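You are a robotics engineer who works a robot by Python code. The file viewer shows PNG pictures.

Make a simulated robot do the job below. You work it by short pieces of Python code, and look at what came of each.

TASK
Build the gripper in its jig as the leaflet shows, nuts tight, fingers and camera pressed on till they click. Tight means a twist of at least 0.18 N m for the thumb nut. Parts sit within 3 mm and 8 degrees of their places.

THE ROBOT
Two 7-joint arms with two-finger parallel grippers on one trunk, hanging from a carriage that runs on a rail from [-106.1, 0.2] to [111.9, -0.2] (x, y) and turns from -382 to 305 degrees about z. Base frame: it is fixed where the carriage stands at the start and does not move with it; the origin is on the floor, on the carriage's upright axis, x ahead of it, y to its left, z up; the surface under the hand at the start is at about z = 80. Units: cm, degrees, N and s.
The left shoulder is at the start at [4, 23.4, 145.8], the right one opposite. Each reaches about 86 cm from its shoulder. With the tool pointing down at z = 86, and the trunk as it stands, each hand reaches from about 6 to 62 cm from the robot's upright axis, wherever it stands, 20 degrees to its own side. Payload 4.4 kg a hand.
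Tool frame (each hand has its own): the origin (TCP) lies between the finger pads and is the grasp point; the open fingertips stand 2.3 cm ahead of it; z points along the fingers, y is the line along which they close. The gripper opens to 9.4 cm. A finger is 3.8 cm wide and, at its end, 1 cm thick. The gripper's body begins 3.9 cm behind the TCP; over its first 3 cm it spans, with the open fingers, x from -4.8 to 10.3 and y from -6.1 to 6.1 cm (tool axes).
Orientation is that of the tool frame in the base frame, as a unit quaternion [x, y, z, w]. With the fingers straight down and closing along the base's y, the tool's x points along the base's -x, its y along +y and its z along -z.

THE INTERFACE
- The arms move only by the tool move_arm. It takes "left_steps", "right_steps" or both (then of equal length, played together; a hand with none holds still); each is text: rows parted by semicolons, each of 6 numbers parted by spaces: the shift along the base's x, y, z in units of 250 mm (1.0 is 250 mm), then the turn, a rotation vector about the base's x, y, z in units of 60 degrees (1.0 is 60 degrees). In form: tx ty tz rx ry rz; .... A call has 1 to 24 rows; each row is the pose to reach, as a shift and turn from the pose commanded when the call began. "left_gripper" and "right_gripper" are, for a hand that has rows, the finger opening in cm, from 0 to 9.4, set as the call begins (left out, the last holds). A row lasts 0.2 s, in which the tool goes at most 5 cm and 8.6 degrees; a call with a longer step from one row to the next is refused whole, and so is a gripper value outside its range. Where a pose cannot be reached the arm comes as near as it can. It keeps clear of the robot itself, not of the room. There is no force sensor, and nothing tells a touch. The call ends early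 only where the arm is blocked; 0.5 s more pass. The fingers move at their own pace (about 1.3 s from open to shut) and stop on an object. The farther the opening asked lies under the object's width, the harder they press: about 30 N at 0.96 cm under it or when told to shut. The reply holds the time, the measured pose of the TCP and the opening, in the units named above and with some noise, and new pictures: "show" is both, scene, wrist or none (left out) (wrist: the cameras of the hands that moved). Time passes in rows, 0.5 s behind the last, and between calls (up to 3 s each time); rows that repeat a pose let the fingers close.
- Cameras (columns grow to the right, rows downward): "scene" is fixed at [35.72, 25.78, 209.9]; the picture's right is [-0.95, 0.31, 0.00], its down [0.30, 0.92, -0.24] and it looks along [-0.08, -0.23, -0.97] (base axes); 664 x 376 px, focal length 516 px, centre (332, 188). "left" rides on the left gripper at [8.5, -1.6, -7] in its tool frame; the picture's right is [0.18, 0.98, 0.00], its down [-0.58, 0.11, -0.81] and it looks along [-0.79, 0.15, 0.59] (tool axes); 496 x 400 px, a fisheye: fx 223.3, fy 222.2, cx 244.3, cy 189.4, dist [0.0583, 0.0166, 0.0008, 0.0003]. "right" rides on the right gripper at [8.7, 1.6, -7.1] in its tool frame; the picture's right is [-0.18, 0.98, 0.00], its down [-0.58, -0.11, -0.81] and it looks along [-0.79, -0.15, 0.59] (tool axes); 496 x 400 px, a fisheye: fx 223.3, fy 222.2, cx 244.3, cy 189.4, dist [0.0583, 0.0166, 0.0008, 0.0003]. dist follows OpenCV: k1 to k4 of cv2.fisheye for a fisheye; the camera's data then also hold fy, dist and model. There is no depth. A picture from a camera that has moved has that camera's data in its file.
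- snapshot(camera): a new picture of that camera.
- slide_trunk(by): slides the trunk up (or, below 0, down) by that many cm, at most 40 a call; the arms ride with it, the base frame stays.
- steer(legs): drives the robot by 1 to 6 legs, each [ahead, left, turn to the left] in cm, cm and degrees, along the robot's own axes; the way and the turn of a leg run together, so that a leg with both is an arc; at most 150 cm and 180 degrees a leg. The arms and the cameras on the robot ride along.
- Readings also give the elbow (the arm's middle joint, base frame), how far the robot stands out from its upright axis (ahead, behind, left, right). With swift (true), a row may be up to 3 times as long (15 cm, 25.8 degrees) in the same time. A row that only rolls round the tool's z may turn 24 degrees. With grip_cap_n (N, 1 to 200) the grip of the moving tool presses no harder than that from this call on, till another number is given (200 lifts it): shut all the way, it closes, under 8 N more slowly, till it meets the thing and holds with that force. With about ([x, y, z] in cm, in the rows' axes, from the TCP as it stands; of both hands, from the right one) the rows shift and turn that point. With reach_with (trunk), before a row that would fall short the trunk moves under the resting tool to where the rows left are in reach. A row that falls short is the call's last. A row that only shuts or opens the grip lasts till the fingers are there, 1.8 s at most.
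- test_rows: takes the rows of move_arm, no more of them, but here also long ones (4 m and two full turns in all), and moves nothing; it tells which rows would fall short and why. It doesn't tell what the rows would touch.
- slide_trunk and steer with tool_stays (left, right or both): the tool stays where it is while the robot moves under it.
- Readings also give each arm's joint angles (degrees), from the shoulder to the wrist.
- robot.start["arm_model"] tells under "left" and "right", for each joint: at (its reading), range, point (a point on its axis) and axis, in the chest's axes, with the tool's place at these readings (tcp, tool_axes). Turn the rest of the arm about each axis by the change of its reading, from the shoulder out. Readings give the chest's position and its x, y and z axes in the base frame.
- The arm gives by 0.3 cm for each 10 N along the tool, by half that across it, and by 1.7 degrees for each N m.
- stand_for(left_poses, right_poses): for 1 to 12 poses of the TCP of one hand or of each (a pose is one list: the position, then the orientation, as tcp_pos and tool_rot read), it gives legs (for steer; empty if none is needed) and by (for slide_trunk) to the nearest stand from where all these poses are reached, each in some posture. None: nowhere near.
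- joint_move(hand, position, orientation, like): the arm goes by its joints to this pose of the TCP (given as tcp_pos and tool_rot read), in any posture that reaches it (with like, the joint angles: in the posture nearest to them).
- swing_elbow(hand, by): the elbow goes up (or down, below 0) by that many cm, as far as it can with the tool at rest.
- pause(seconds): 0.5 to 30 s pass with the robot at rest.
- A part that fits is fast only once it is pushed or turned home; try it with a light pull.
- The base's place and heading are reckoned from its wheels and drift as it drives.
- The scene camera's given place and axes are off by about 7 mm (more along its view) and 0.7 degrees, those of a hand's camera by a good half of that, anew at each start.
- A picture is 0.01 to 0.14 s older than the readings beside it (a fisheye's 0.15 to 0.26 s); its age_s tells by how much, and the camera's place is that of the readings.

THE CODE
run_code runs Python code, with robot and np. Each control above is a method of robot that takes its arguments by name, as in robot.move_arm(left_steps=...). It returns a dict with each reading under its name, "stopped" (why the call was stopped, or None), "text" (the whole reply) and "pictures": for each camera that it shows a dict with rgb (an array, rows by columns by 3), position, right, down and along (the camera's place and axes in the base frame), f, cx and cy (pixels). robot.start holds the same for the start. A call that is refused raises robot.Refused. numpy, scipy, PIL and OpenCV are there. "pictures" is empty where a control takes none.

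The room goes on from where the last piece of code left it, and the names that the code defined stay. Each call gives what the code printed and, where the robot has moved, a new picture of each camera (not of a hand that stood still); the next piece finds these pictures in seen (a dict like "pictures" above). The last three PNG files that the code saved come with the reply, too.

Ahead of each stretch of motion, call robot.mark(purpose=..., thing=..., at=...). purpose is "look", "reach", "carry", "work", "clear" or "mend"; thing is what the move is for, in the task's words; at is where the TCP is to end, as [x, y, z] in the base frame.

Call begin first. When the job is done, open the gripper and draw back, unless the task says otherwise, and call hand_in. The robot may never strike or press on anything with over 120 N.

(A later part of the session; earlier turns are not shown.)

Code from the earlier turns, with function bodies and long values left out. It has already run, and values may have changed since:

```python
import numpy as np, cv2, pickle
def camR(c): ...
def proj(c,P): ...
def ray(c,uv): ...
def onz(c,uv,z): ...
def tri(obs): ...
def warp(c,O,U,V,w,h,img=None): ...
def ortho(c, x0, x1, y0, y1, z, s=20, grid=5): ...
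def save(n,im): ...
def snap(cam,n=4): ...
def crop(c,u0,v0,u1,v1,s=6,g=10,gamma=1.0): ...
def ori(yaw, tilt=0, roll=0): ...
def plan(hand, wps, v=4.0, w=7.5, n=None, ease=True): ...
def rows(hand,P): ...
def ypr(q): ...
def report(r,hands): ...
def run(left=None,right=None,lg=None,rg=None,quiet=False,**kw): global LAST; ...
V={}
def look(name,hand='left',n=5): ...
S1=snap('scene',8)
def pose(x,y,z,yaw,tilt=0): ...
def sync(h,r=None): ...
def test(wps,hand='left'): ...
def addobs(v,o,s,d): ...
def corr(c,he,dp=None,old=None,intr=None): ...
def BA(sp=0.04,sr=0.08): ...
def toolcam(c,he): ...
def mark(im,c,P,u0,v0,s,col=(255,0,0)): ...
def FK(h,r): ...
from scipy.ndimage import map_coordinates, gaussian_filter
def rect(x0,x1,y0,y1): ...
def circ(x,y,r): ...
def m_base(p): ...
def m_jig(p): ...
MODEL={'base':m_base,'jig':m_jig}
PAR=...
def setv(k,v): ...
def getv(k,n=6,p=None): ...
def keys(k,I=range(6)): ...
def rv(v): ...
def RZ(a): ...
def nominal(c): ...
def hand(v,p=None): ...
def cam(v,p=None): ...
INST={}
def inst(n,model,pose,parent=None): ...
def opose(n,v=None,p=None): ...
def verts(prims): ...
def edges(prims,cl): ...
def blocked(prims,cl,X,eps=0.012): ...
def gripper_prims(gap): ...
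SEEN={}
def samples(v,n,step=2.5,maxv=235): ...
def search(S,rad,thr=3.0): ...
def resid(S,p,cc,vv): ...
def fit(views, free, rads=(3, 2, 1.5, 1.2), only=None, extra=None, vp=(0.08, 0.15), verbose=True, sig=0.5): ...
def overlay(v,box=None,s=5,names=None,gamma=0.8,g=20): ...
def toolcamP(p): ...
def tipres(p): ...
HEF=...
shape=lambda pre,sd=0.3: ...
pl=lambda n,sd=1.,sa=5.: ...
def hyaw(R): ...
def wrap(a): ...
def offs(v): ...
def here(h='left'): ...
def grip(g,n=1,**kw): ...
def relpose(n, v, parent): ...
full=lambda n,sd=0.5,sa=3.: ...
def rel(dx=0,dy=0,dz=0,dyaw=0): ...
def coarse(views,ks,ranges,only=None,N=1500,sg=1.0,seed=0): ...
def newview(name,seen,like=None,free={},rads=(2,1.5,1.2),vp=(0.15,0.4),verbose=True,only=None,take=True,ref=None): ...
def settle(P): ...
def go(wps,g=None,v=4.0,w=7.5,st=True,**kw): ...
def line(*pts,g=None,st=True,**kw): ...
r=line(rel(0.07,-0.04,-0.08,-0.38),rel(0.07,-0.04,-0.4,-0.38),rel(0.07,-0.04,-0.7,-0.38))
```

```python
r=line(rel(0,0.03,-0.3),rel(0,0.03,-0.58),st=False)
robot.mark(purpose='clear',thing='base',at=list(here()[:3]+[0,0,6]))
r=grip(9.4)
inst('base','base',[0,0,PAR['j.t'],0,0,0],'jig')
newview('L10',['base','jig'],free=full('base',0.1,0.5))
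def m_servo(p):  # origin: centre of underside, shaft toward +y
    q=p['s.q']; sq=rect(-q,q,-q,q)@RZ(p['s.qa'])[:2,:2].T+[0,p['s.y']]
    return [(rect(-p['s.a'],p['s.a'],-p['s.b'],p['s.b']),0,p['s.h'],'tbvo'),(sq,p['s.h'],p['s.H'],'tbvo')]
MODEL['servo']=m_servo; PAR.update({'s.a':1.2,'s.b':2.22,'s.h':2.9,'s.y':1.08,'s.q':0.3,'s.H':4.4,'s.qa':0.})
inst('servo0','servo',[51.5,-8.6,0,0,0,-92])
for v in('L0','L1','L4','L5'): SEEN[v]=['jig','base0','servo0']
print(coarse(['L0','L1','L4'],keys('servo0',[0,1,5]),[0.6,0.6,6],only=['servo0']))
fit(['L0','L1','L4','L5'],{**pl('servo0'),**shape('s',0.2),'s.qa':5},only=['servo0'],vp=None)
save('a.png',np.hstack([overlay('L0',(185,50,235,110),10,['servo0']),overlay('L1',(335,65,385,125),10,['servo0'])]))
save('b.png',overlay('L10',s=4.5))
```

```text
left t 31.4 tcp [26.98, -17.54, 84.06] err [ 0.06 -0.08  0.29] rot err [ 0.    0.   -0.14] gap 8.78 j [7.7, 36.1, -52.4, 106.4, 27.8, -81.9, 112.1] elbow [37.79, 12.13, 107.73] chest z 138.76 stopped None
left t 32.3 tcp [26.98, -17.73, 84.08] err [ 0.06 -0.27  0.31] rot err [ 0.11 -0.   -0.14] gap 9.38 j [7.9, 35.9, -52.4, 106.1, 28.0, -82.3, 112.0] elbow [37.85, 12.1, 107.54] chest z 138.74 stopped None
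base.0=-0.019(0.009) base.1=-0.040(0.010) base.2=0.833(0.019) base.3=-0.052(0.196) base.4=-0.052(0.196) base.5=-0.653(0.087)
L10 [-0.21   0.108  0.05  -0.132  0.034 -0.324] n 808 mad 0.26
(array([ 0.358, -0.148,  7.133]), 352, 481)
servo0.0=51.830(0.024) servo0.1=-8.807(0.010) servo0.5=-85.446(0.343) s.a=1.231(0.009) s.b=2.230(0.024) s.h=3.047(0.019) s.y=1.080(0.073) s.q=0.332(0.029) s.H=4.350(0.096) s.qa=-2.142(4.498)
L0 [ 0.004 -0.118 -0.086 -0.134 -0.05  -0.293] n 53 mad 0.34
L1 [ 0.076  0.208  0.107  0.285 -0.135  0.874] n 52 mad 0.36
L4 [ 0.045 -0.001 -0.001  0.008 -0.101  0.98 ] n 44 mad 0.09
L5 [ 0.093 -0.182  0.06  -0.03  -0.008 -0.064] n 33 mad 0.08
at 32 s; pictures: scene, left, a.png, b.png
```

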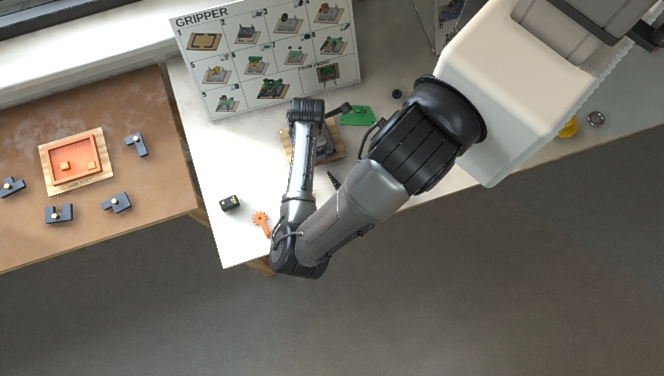

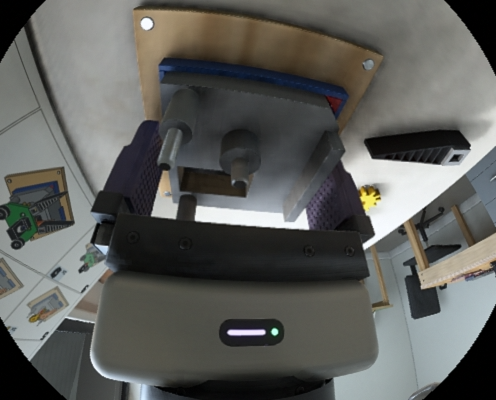

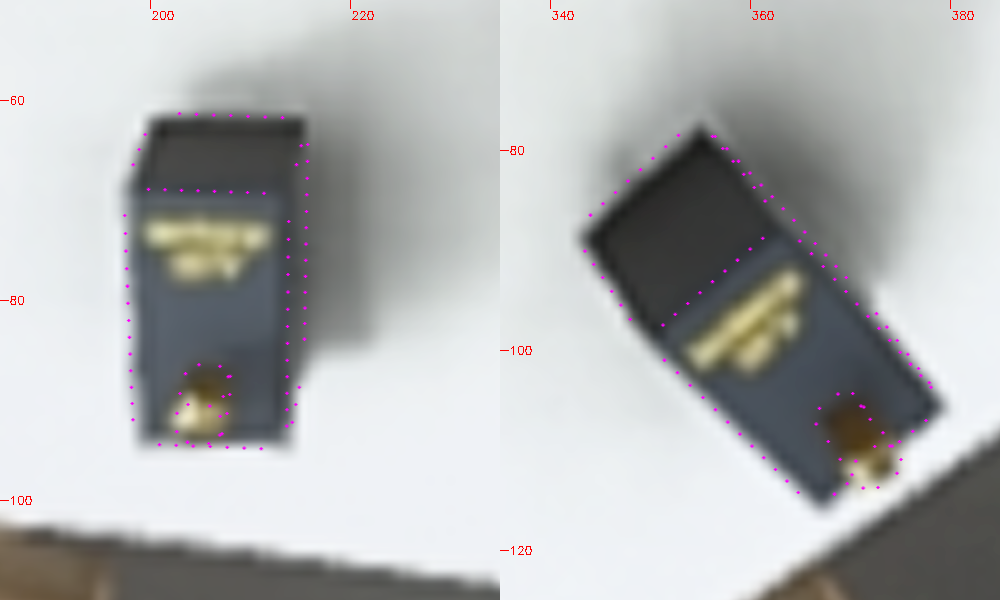

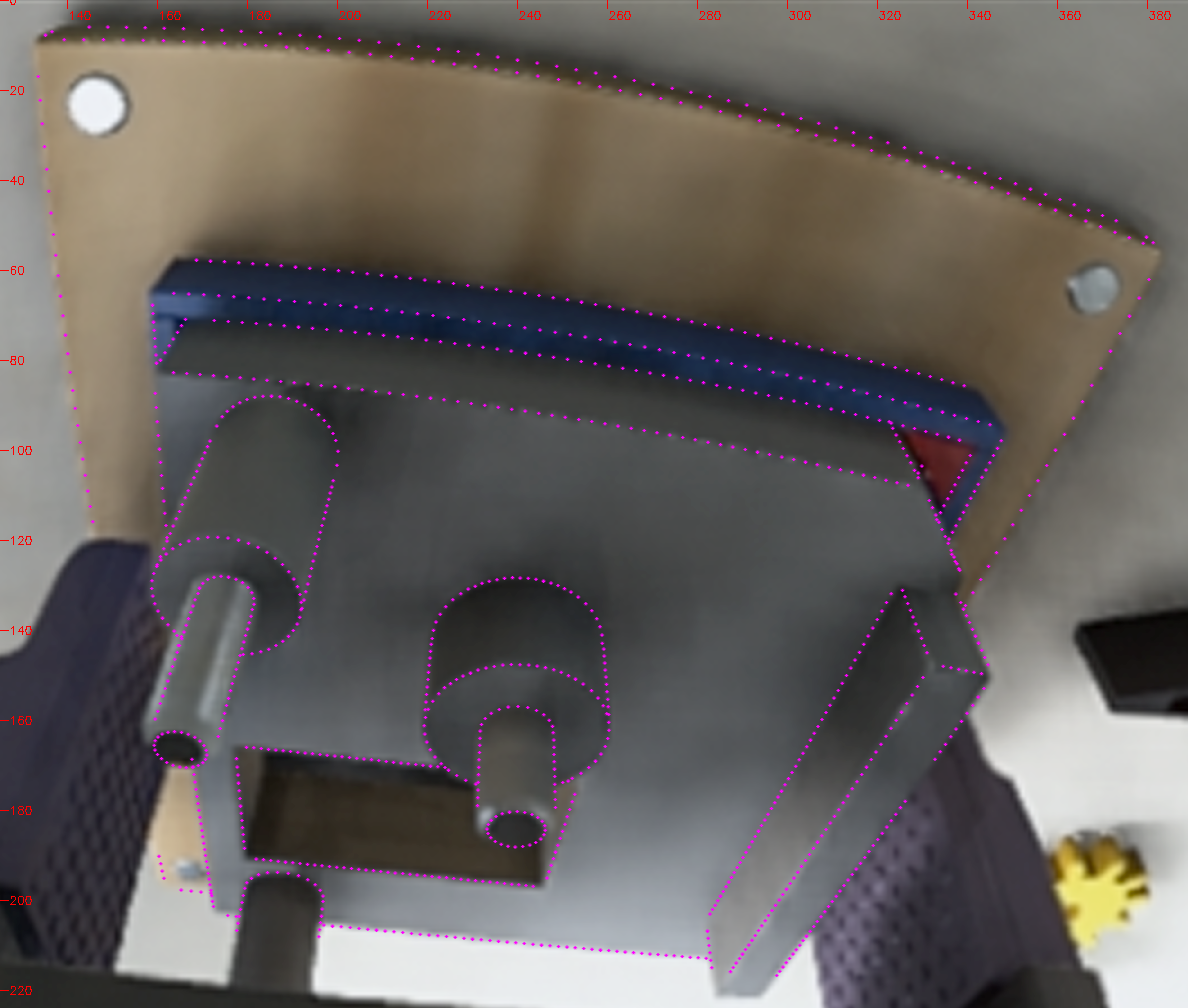

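```python
LAG={'L1':(0.25,1.2),'L4':(0.15,1.2),'L5':(0.2,0.3),'L7':(0.15,1.2),'L8':(0.5,0.3),'L2':(0.15,0.5)}
def lagpri(views):
    d={}
    for v in views:
        if v in LAG:
            for i in range(3): d['%s.%d'%(v,i)]=(0,LAG[v][0])
            d[v+'.5']=(0,LAG[v][1])
    return d
VS=['L0','L1','L2','L3','L4','L5','L6','L7','L8c','L9','L10']
inst('baseH9','base',getv('baseH'),'hand'); SEEN['L9']=['baseH9','jig']
fr={**HEF,**shape('b',0.1),**shape('j',0.1),**pl('jig'),**pl('base0'),**pl('servo0'),**shape('s',0.2),'zt':1.,'old.0':(0,.3),'old.1':(0,.3),'old.2':(0,.5),**full('baseH'),**full('baseH6'),**full('baseH9'),**full('base'),'in.0':(0,0.01),'in.1':(0,2),'in.2':(0,2),'b.b':(4.4,0.005),'b.a':(4.8,0.005),**lagpri(VS)}
for n in('baseH','baseH6'): fr.update({n+'.1':(0,0.03),n+'.3':(0,0.3),n+'.5':(0,0.15)})
fit(VS,fr,rads=(2,1.5,1.2),extra=tipres,vp=(0.07,0.15)); print(tipres(PAR)*0.6, toolcamP(PAR)['position'])
for v in('L9','L10'): print(v,hand(v)[0],V[v]['tcp'],'tip over wall',hand(v)[0][2]-2.3-PAR['zt']-PAR['j.h'])
c=cam('L3'); 
for z in (0,0.3,0.5,0.7): 
    T,R=opose('base0'); print(z,R.T@(onz(c,np.array([248,79.4]),PAR['zt']+z)-T),PAR['b.py']+PAR['b.pb'])
```

```text
he.0=0.430(0.027) he.1=-0.143(0.037) he.2=-1.078(0.050) he.3=-0.005(0.163) he.4=-1.164(0.175) he.5=0.657(0.076) tip.x=1.814(0.025) tip.z=2.301(0.030) b.a=4.802(0.004) b.b=4.396(0.004) b.h=2.090(0.008) b.c=0.987(0.008) b.rx0=3.579(0.009) b.rx1=3.616(0.019) b.ry=3.648(0.005) b.rh=3.484(0.012) b.px=1.809(0.005) b.py=-1.485(0.005) b.pa=1.280(0.003) b.pb=2.307(0.005) b.nx=-1.787(0.005) b.ny=-0.399(0.005) b.br=0.988(0.003) b.bh=3.496(0.012) b.nr=0.395(0.004) b.nt=0.279(0.005) b.nh=4.804(0.013) b.sx=4.009(0.005) b.sy=-3.203(0.005) b.qr=0.639(0.002) b.qh=4.424(0.012) b.sr=0.240(0.002) b.st=0.196(0.003)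 b.sh=6.131(0.013) j.a=4.864(0.010) j.b=4.469(0.007) j.t=0.739(0.012) j.h=1.711(0.013) j.w=0.279(0.004) j.g=1.225(0.025) j.A=7.508(0.013) j.B=6.150(0.010) jig.0=26.978(0.037) jig.1=-17.472(0.036) jig.5=-0.773(0.120) base0.0=44.233(0.041) base0.1=-22.003(0.043) base0.5=173.873(0.129) servo0.0=51.901(0.056) servo0.1=-8.847(0.057) servo0.5=-85.217(0.380) s.a=1.210(0.010) s.b=2.206(0.024) s.h=3.103(0.024) s.y=1.108(0.065) s.q=0.361(0.027) s.H=4.318(0.098) s.qa=-2.146(0.200) zt=79.811(0.056) old.0=0.081(0.089) old.1=-0.051(0.083) old.2=0.187(0.180) baseH.0=0.082(0.030) baseH.1=0.017(0.014) baseH.2=-3.322(0.047) baseH.3=-0.281(0.080) baseH.4=-0.085(0.083) baseH.5=0.133(0.097) baseH6.0=0.083(0.030) baseH6.1=0.009(0.014) baseH6.2=-3.329(0.047) baseH6.3=-0.145(0.087) baseH6.4=-0.122(0.087) baseH6.5=0.147(0.099) baseH9.0=0.086(0.031) baseH9.1=0.017(0.015) baseH9.2=-3.327(0.047) baseH9.3=-0.305(0.096) baseH9.4=-0.115(0.091) baseH9.5=0.167(0.113) base.0=-0.023(0.016) base.1=-0.039(0.009) base.2=0.855(0.022) base.3=-0.050(0.147) base.4=-0.024(0.151) base.5=-0.585(0.086) in.0=0.001(0.002) in.1=-2.659(0.648) in.2=-0.153(0.703)
L0 [ 0.007 -0.038 -0.053 -0.047 -0.006  0.009] n 389 mad 0.19
L1 [ 0.104  0.365  0.114  0.069 -0.1    1.268] n 770 mad 0.16
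L2 [-0.05   0.03   0.028  0.086  0.194  0.272] n 901 mad 0.19
L3 [ 0.019  0.034 -0.077 -0.001 -0.217  0.111] n 901 mad 0.19
L4 [ 0.161 -0.069 -0.008 -0.039 -0.071  1.259] n 738 mad 0.21
L5 [ 0.198 -0.249  0.026 -0.016 -0.002  0.143] n 600 mad 0.20
L6 [ 0. -0.  0.  0. -0.  0.] n 536 mad 0.21
L7 [ 0.048 -0.037 -0.02  -0.04  -0.037 -0.437] n 838 mad 0.24
L8c [ 0.003  0.016  0.02  -0.006  0.015 -0.098] n 840 mad 0.22
L9 [ 0.005  0.021  0.076  0.016 -0.076 -0.088] n 806 mad 0.26
L10 [-0.102 -0.014  0.023 -0.091  0.     0.008] n 809 mad 0.23
[ 0.263  0.578  0.963  0.558 -1.064 -0.867  0.471  0.454] [ 9.477 -1.334 -7.422]
L9 [ 26.893 -17.552  84.415] [ 26.84 -17.59  84.38] tip over wall 0.5937312897196385
L10 [ 26.868 -17.721  84.094] [ 26.98 -17.73  84.08] tip over wall 0.2724479381183862
0 [1.898 0.994 0.   ] 0.8218436489219594
0.3 [1.87  0.852 0.3  ] 0.8218436489219594
0.5 [1.852 0.758 0.5  ] 0.8218436489219594
0.7 [1.834 0.663 0.7  ] 0.8218436489219594
at 32 s; pictures: none, as the robot has not moved
```

```python
def target(n,v,off,dyaw=0):
    # hand pose that puts the instance at 'off' (level hand frame) with the hand's yaw = its yaw + dyaw
    T,R=opose(n,v); yaw=np.degrees(np.arctan2(R[1,0],R[0,0]))+dyaw; yaw=here()[3]+wrap(yaw-here()[3])
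    return np.r_[T-RZ(yaw)@np.array(off,float),yaw,0,0]
tg=target('servo0',None,[0.5,0,-4.3]); print(tg)
robot.mark(purpose='reach',thing='servo',at=list(tg[:3]))
p=here()
r=go([(p[0],p[1]-0.1,89.5,p[3]),(38,-14,91.5,-40),(tg[0],tg[1],88.5,tg[3])],v=3.5)
newview('L11',['servo0'],vp=(0.05,0.1),free={**pl('servo0'),**shape('s',0.1)})
save('a.png',overlay('L11',s=9))
```

```text
[ 51.859  -8.349  84.111 -85.217   0.      0.   ]
left t 35.5 tcp [51.72, -8.43, 88.52] err [-0.14 -0.08  0.02] rot err [-0.16 -0.17 -0.16] gap 9.39 j [17.8, 67.4, -57.7, 97.1, 58.9, -58.0, 6.7] elbow [49.95, 18.31, 123.06] chest z 138.79 stopped None
Traceback (most recent call last):
  File "code30", line 10, in <module>
    newview('L11',['servo0'],vp=(0.05,0.1),free={**pl('servo0'),**shape('s',0.1)})
    ~~~~~~~^^^^^^^^^^^^^^^^^^^^^^^^^^^^^^^^^^^^^^^^^^^^^^^^^^^^^^^^^^^^^^^^^^^^^^^
  File "code25", line 34, in newview
    fit([name],dict(free),rads=rads,vp=vp,verbose=verbose,only=only)
    ~~~^^^^^^^^^^^^^^^^^^^^^^^^^^^^^^^^^^^^^^^^^^^^^^^^^^^^^^^^^^^^^
  File "code19", line 146, in fit
    w=np.concatenate([S['w'] for S in SS]); own=np.concatenate([[views.index(S['v'])]*len(S['w']) for S in SS])
ValueError: need at least one array to concatenate
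at 36 s; pictures: scene, left
```

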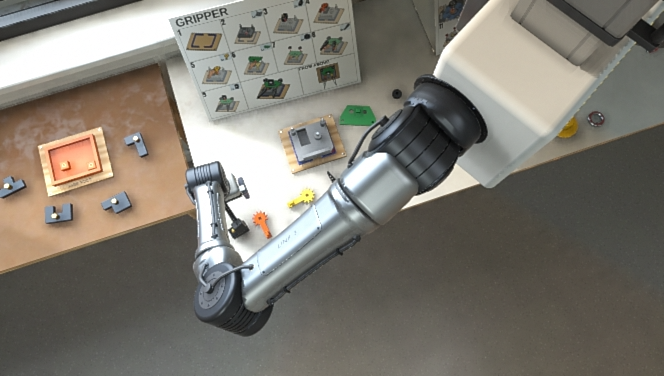

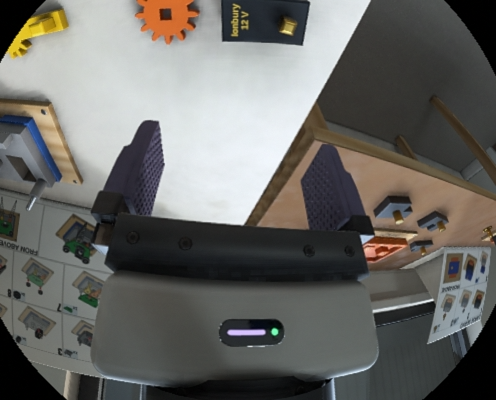

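```python
setv('L11',np.zeros(6)); c=cam('L11'); print(c['position'],c['along'])
print(proj(c,np.array([[51.9,-8.85,82.9],[45.8,-2.65,80.4],[33.8,-12.1,80.6]])))
print(onz(c,np.array([[222,41],[303,45],[288,27.]]),82.9),onz(c,np.array([167,14.]),80.4),onz(c,np.array([43,110.]),80.6))
S2=snap('scene',6)
save('a.png',np.hstack([crop(S1,190,160,290,260,s=7),crop(S2,190,160,290,260,s=7)]))
save('b.png',crop(V['L11'],0,0,496,230,s=3,g=20))
```

```text
[49.681  0.937 95.913] [ 0.195 -0.784 -0.589]
[[238.868 125.724]
 [167.656  13.389]
 [ 45.887 113.728]]
[[49.563 -3.112 82.9  ]
 [53.99  -2.107 82.9  ]
 [52.813 -1.4   82.9  ]] [45.761 -2.695 80.4  ] [ 33.629 -11.67   80.6  ]
at 36 s; pictures: a.png, b.png
```

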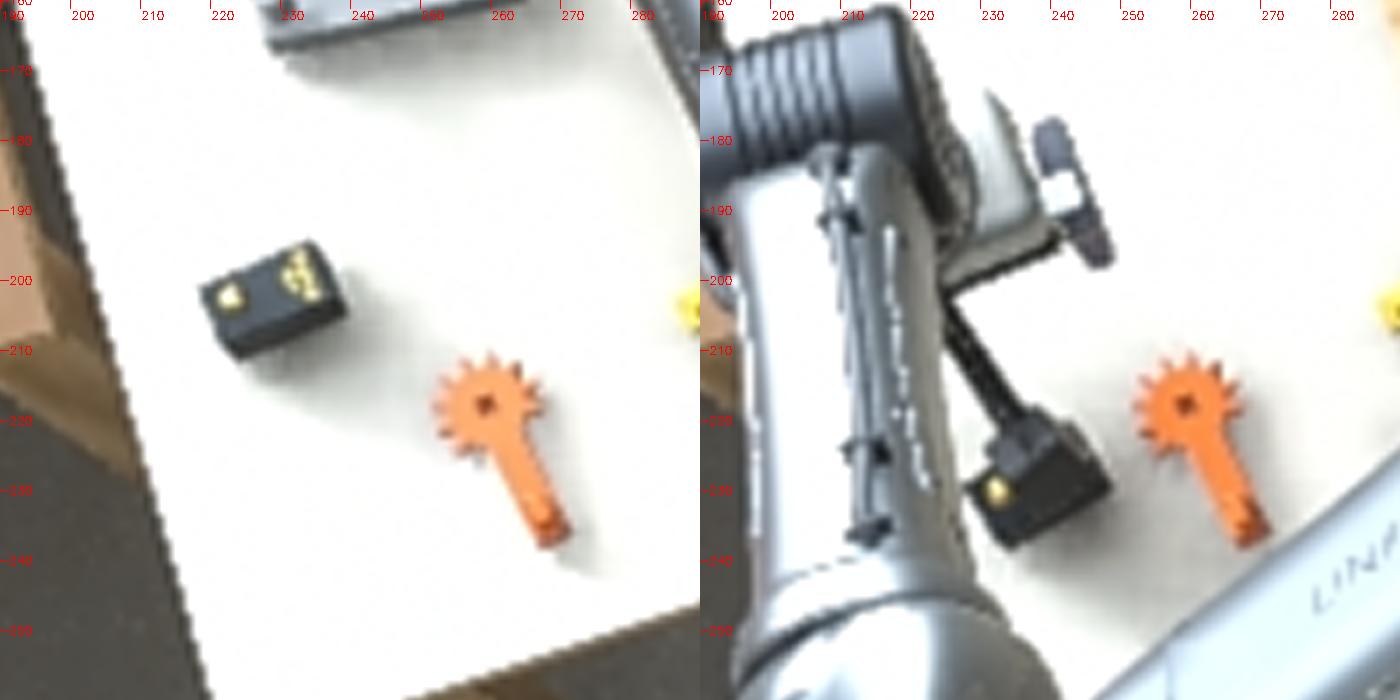

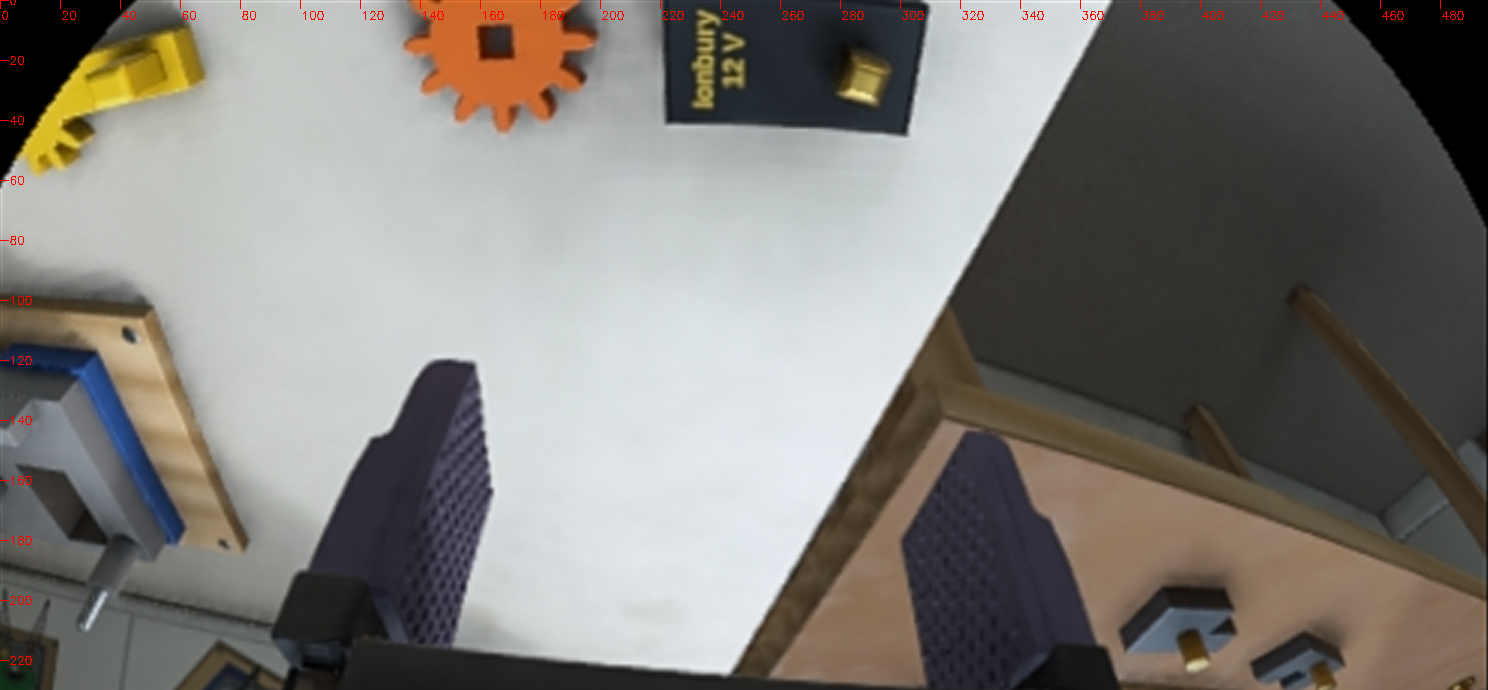

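```python
inst('servo1','servo',[51.5,-1.45,0,0,0,-77.2]); SEEN['L11']=['servo1','jig','base']
coarse(['L11'],keys('L11',[0,1,2,5]),[0.2,0.2,0.2,0.5],only=['jig','base'])
print(coarse(['L11'],keys('servo1',[0,1,5]),[0.4,0.4,4],only=['servo1']))
fit(['L11'],pl('servo1'),vp=(0.07,0.15),rads=(2,1.5,1.2))
tg=target('servo1',None,[0.5,0,-4.3]); print(tg)
robot.mark(purpose='reach',thing='servo',at=list(tg[:3]))
r=go([(tg[0],tg[1],87.6,tg[3])],g=6.4,v=3)
newview('L12',['servo1'],vp=(0.05,0.1),free={**pl('servo1'),**shape('s',0.1),'s.qa':3})
save('a.png',overlay('L12',s=9))
```

```text
(array([-0.028, -0.133, -0.878]), 257, 305)
servo1.0=51.537(0.040) servo1.1=-1.599(0.037) servo1.5=-76.740(0.268)
L11 [ 0.117 -0.182 -0.156 -0.179 -0.033  0.36 ] n 410 mad 0.31
[ 51.422  -1.112  84.111 -76.74    0.      0.   ]
left t 36.7 tcp [51.28, -1.13, 87.62] err [-0.14 -0.02  0.02] rot err [-0.02  0.16 -0.28] gap 6.42 j [8.6, 74.7, -58.0, 100.8, 58.3, -48.1, 16.5] elbow [49.69, 22.05, 126.82] chest z 138.79 stopped None
servo1.0=51.332(0.053) servo1.1=-1.033(0.061) servo1.5=-77.244(0.312) s.a=1.149(0.010) s.b=2.231(0.011) s.h=3.184(0.023) s.y=1.091(0.017) s.q=0.361(0.012) s.H=4.346(0.050) s.qa=-3.990(2.451)
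L12 [ 0.001 -0.001 -0.005 -0.023  0.004  0.   ] n 112 mad 0.18
at 37 s; pictures: scene, left, a.png
```

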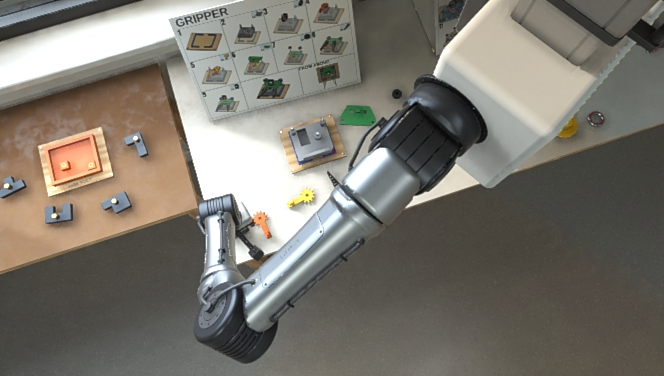

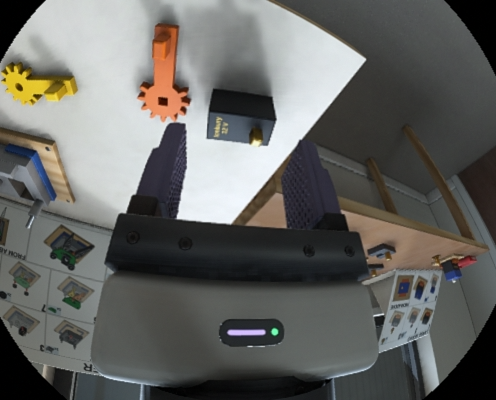

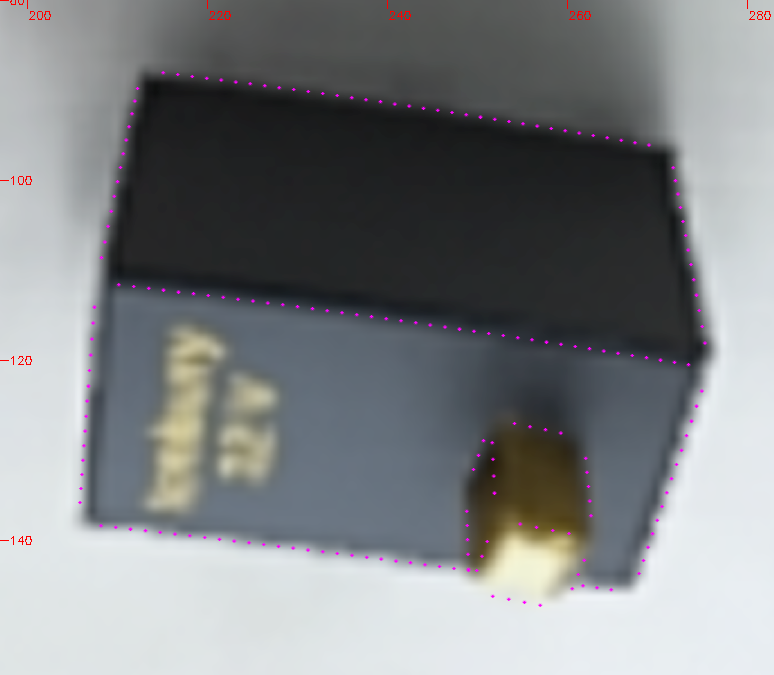

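```python
setv('L11',np.zeros(6))
z=PAR['zt']+0.6
save('a.png',np.hstack([ortho(cam(v),42,49.5,-6,4.5,z,s=60,grid=1) for v in('L12','L11','L4')]))
save('b.png',np.hstack([ortho(cam(v),29,39.5,-8.5,-1,z,s=60,grid=1) for v in('L12','L4')]))
save('c.png',crop(V['L12'],0,10,200,130,s=7,g=10))
print(onz(cam('L11'),np.array([[222,41],[303,45.]]),82.95),onz(cam('L12'),np.array([[206.3,137.7],[267,145.]]),82.95))
```

```text
[[49.563 -3.096 82.95 ]
 [53.974 -2.095 82.95 ]] [[49.447 -2.635 82.95 ]
 [53.733 -1.631 82.95 ]]
at 37 s; pictures: a.png, b.png, c.png
```

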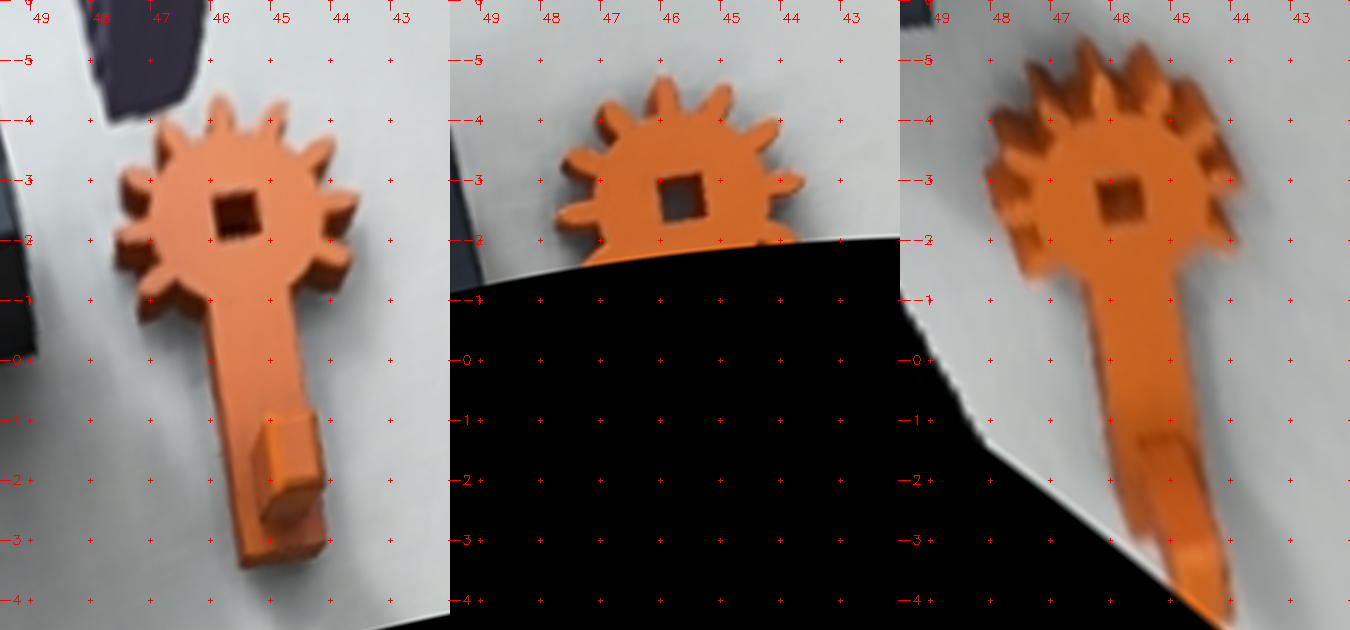

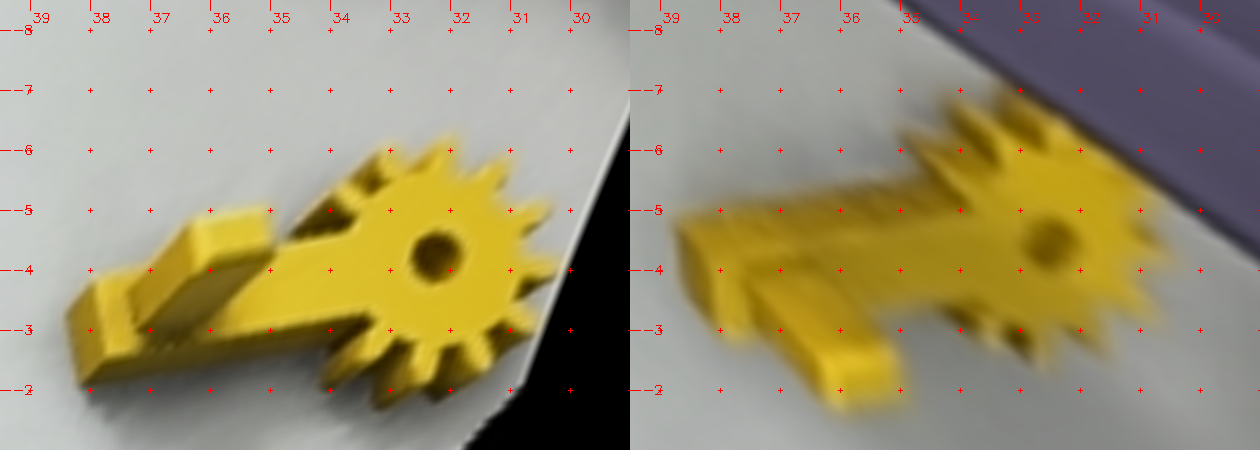

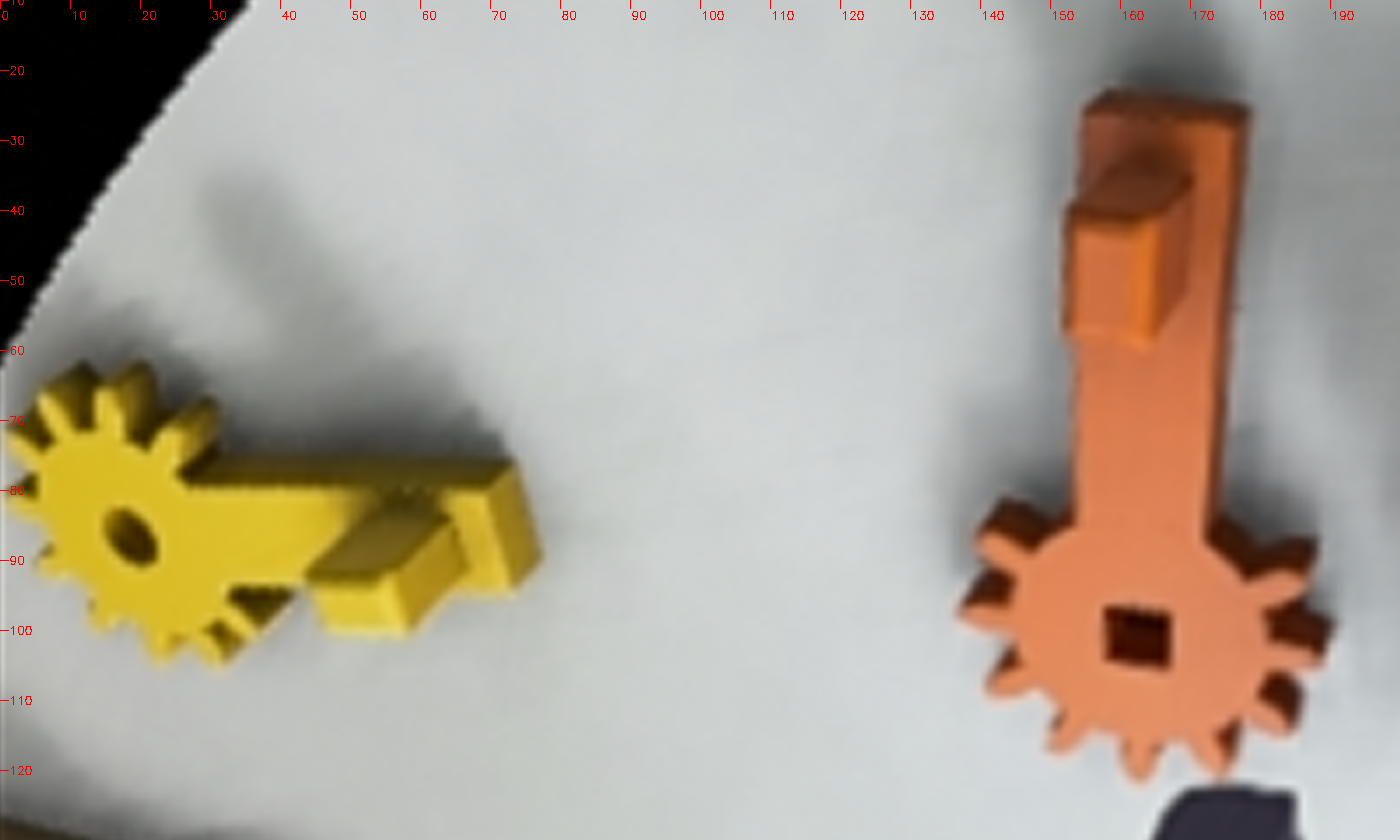

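```python
def m_lever(p,angs,hole):
    r0,r1,w,t=p['l.r0'],p['l.r1'],p['l.w'],p['l.t']; L=[]
    for a in angs:
        T=np.array([[p['l.w0'],r0],[p['l.w1'],1.8],[p['l.w2'],r1],[-p['l.w2'],r1],[-p['l.w1'],1.8],[-p['l.w0'],r0]])@RZ(a)[:2,:2].T
        L+=[(T,0,t,'o')]+[(T[i:i+2],t,t,'t') for i in range(5)]
    y0=1.35
    L+=[(circ(0,0,r0),0,t,'o'),(rect(-w,w,0,p['l.L']),0,t,'o')]
    for s in ([[w,y0],[w,p['l.L']]],[[w,p['l.L']],[-w,p['l.L']]],[[-w,p['l.L']],[-w,y0]]): L.append((np.array(s),0,t,'tb'))
    a,b,y,H=p['l.pa'],p['l.pb'],p['l.py'],p['l.H']
    L+=[(rect(-a,a,y-b,y+b),t,H-0.1,'tbvo'),(hole,t,t,'t')]
    return L
MODEL['orange']=lambda p:m_lever(p,range(60,301,30),rect(-p['l.q'],p['l.q'],-p['l.q'],p['l.q']))
MODEL['yellow']=lambda p:m_lever(p,range(45,316,30),circ(0,0,p['l.r']))
PAR.update({'l.r0':1.45,'l.r1':2.05,'l.w':0.7,'l.t':0.8,'l.w0':0.22,'l.w1':0.19,'l.w2':0.07,'l.L':5.55,'l.pa':0.39,'l.pb':0.6,'l.py':4.45,'l.H':2.5,'l.q':0.38,'l.r':0.43})
inst('or0','orange',[45.6,-2.4,0,0,0,8.3]); inst('ye0','yellow',[32.5,-4.25,0,0,0,-78])
SEEN['L12']=['servo1','jig','base','or0','ye0']; SEEN['L11']=['servo1','jig','base','or0','ye0']
for n in('or0','ye0'): print(coarse(['L12'],keys(n,[0,1,5]),[0.4,0.4,3],only=[n]))
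fit(['L12'],{**pl('or0'),**pl('ye0'),**shape('l',0.15)},only=['or0','ye0'],vp=None)
for v in('L0','L1','L4','L5'): SEEN[v]=['jig','base0','servo0','or0','ye0']
for v in('L7','L8c','L9','L10'): SEEN[v]=SEEN[v][:2]+['ye0']
coarse(['L11'],keys('L11',[0,1,2,5]),[0.4,0.4,0.3,0.5],only=['or0','servo1'])
save('a.png',overlay('L12',(0,10,290,230),s=4.8)); save('b.png',overlay('L11',(0,0,320,220),s=4.4)); save('c.png',overlay('L4',(0,0,200,190),s=5))
print(getv('L11'))
```

```text
(array([-0.002,  0.15 ,  0.159]), 479, 525)
(array([ 0.048,  0.311, -2.61 ]), 372, 421)
or0.0=45.589(0.009) or0.1=-2.278(0.021) or0.5=8.548(0.136) ye0.0=32.457(0.027) ye0.1=-4.014(0.022) ye0.5=-80.111(0.222) l.r0=1.448(0.150) l.r1=2.015(0.021) l.w=0.678(0.006) l.t=0.798(0.025) l.w0=0.197(0.088) l.w1=0.172(0.087) l.w2=0.075(0.089) l.L=5.555(0.022) l.pa=0.395(0.008) l.pb=0.568(0.014) l.py=4.498(0.021) l.H=2.226(0.032) l.q=0.376(0.013) l.r=0.413(0.022)
L12 [ 0.001 -0.001 -0.005 -0.023  0.004  0.   ] n 281 mad 0.19
[-0.093  0.4   -0.053  0.     0.     0.473]
at 37 s; pictures: a.png, b.png, c.png
```

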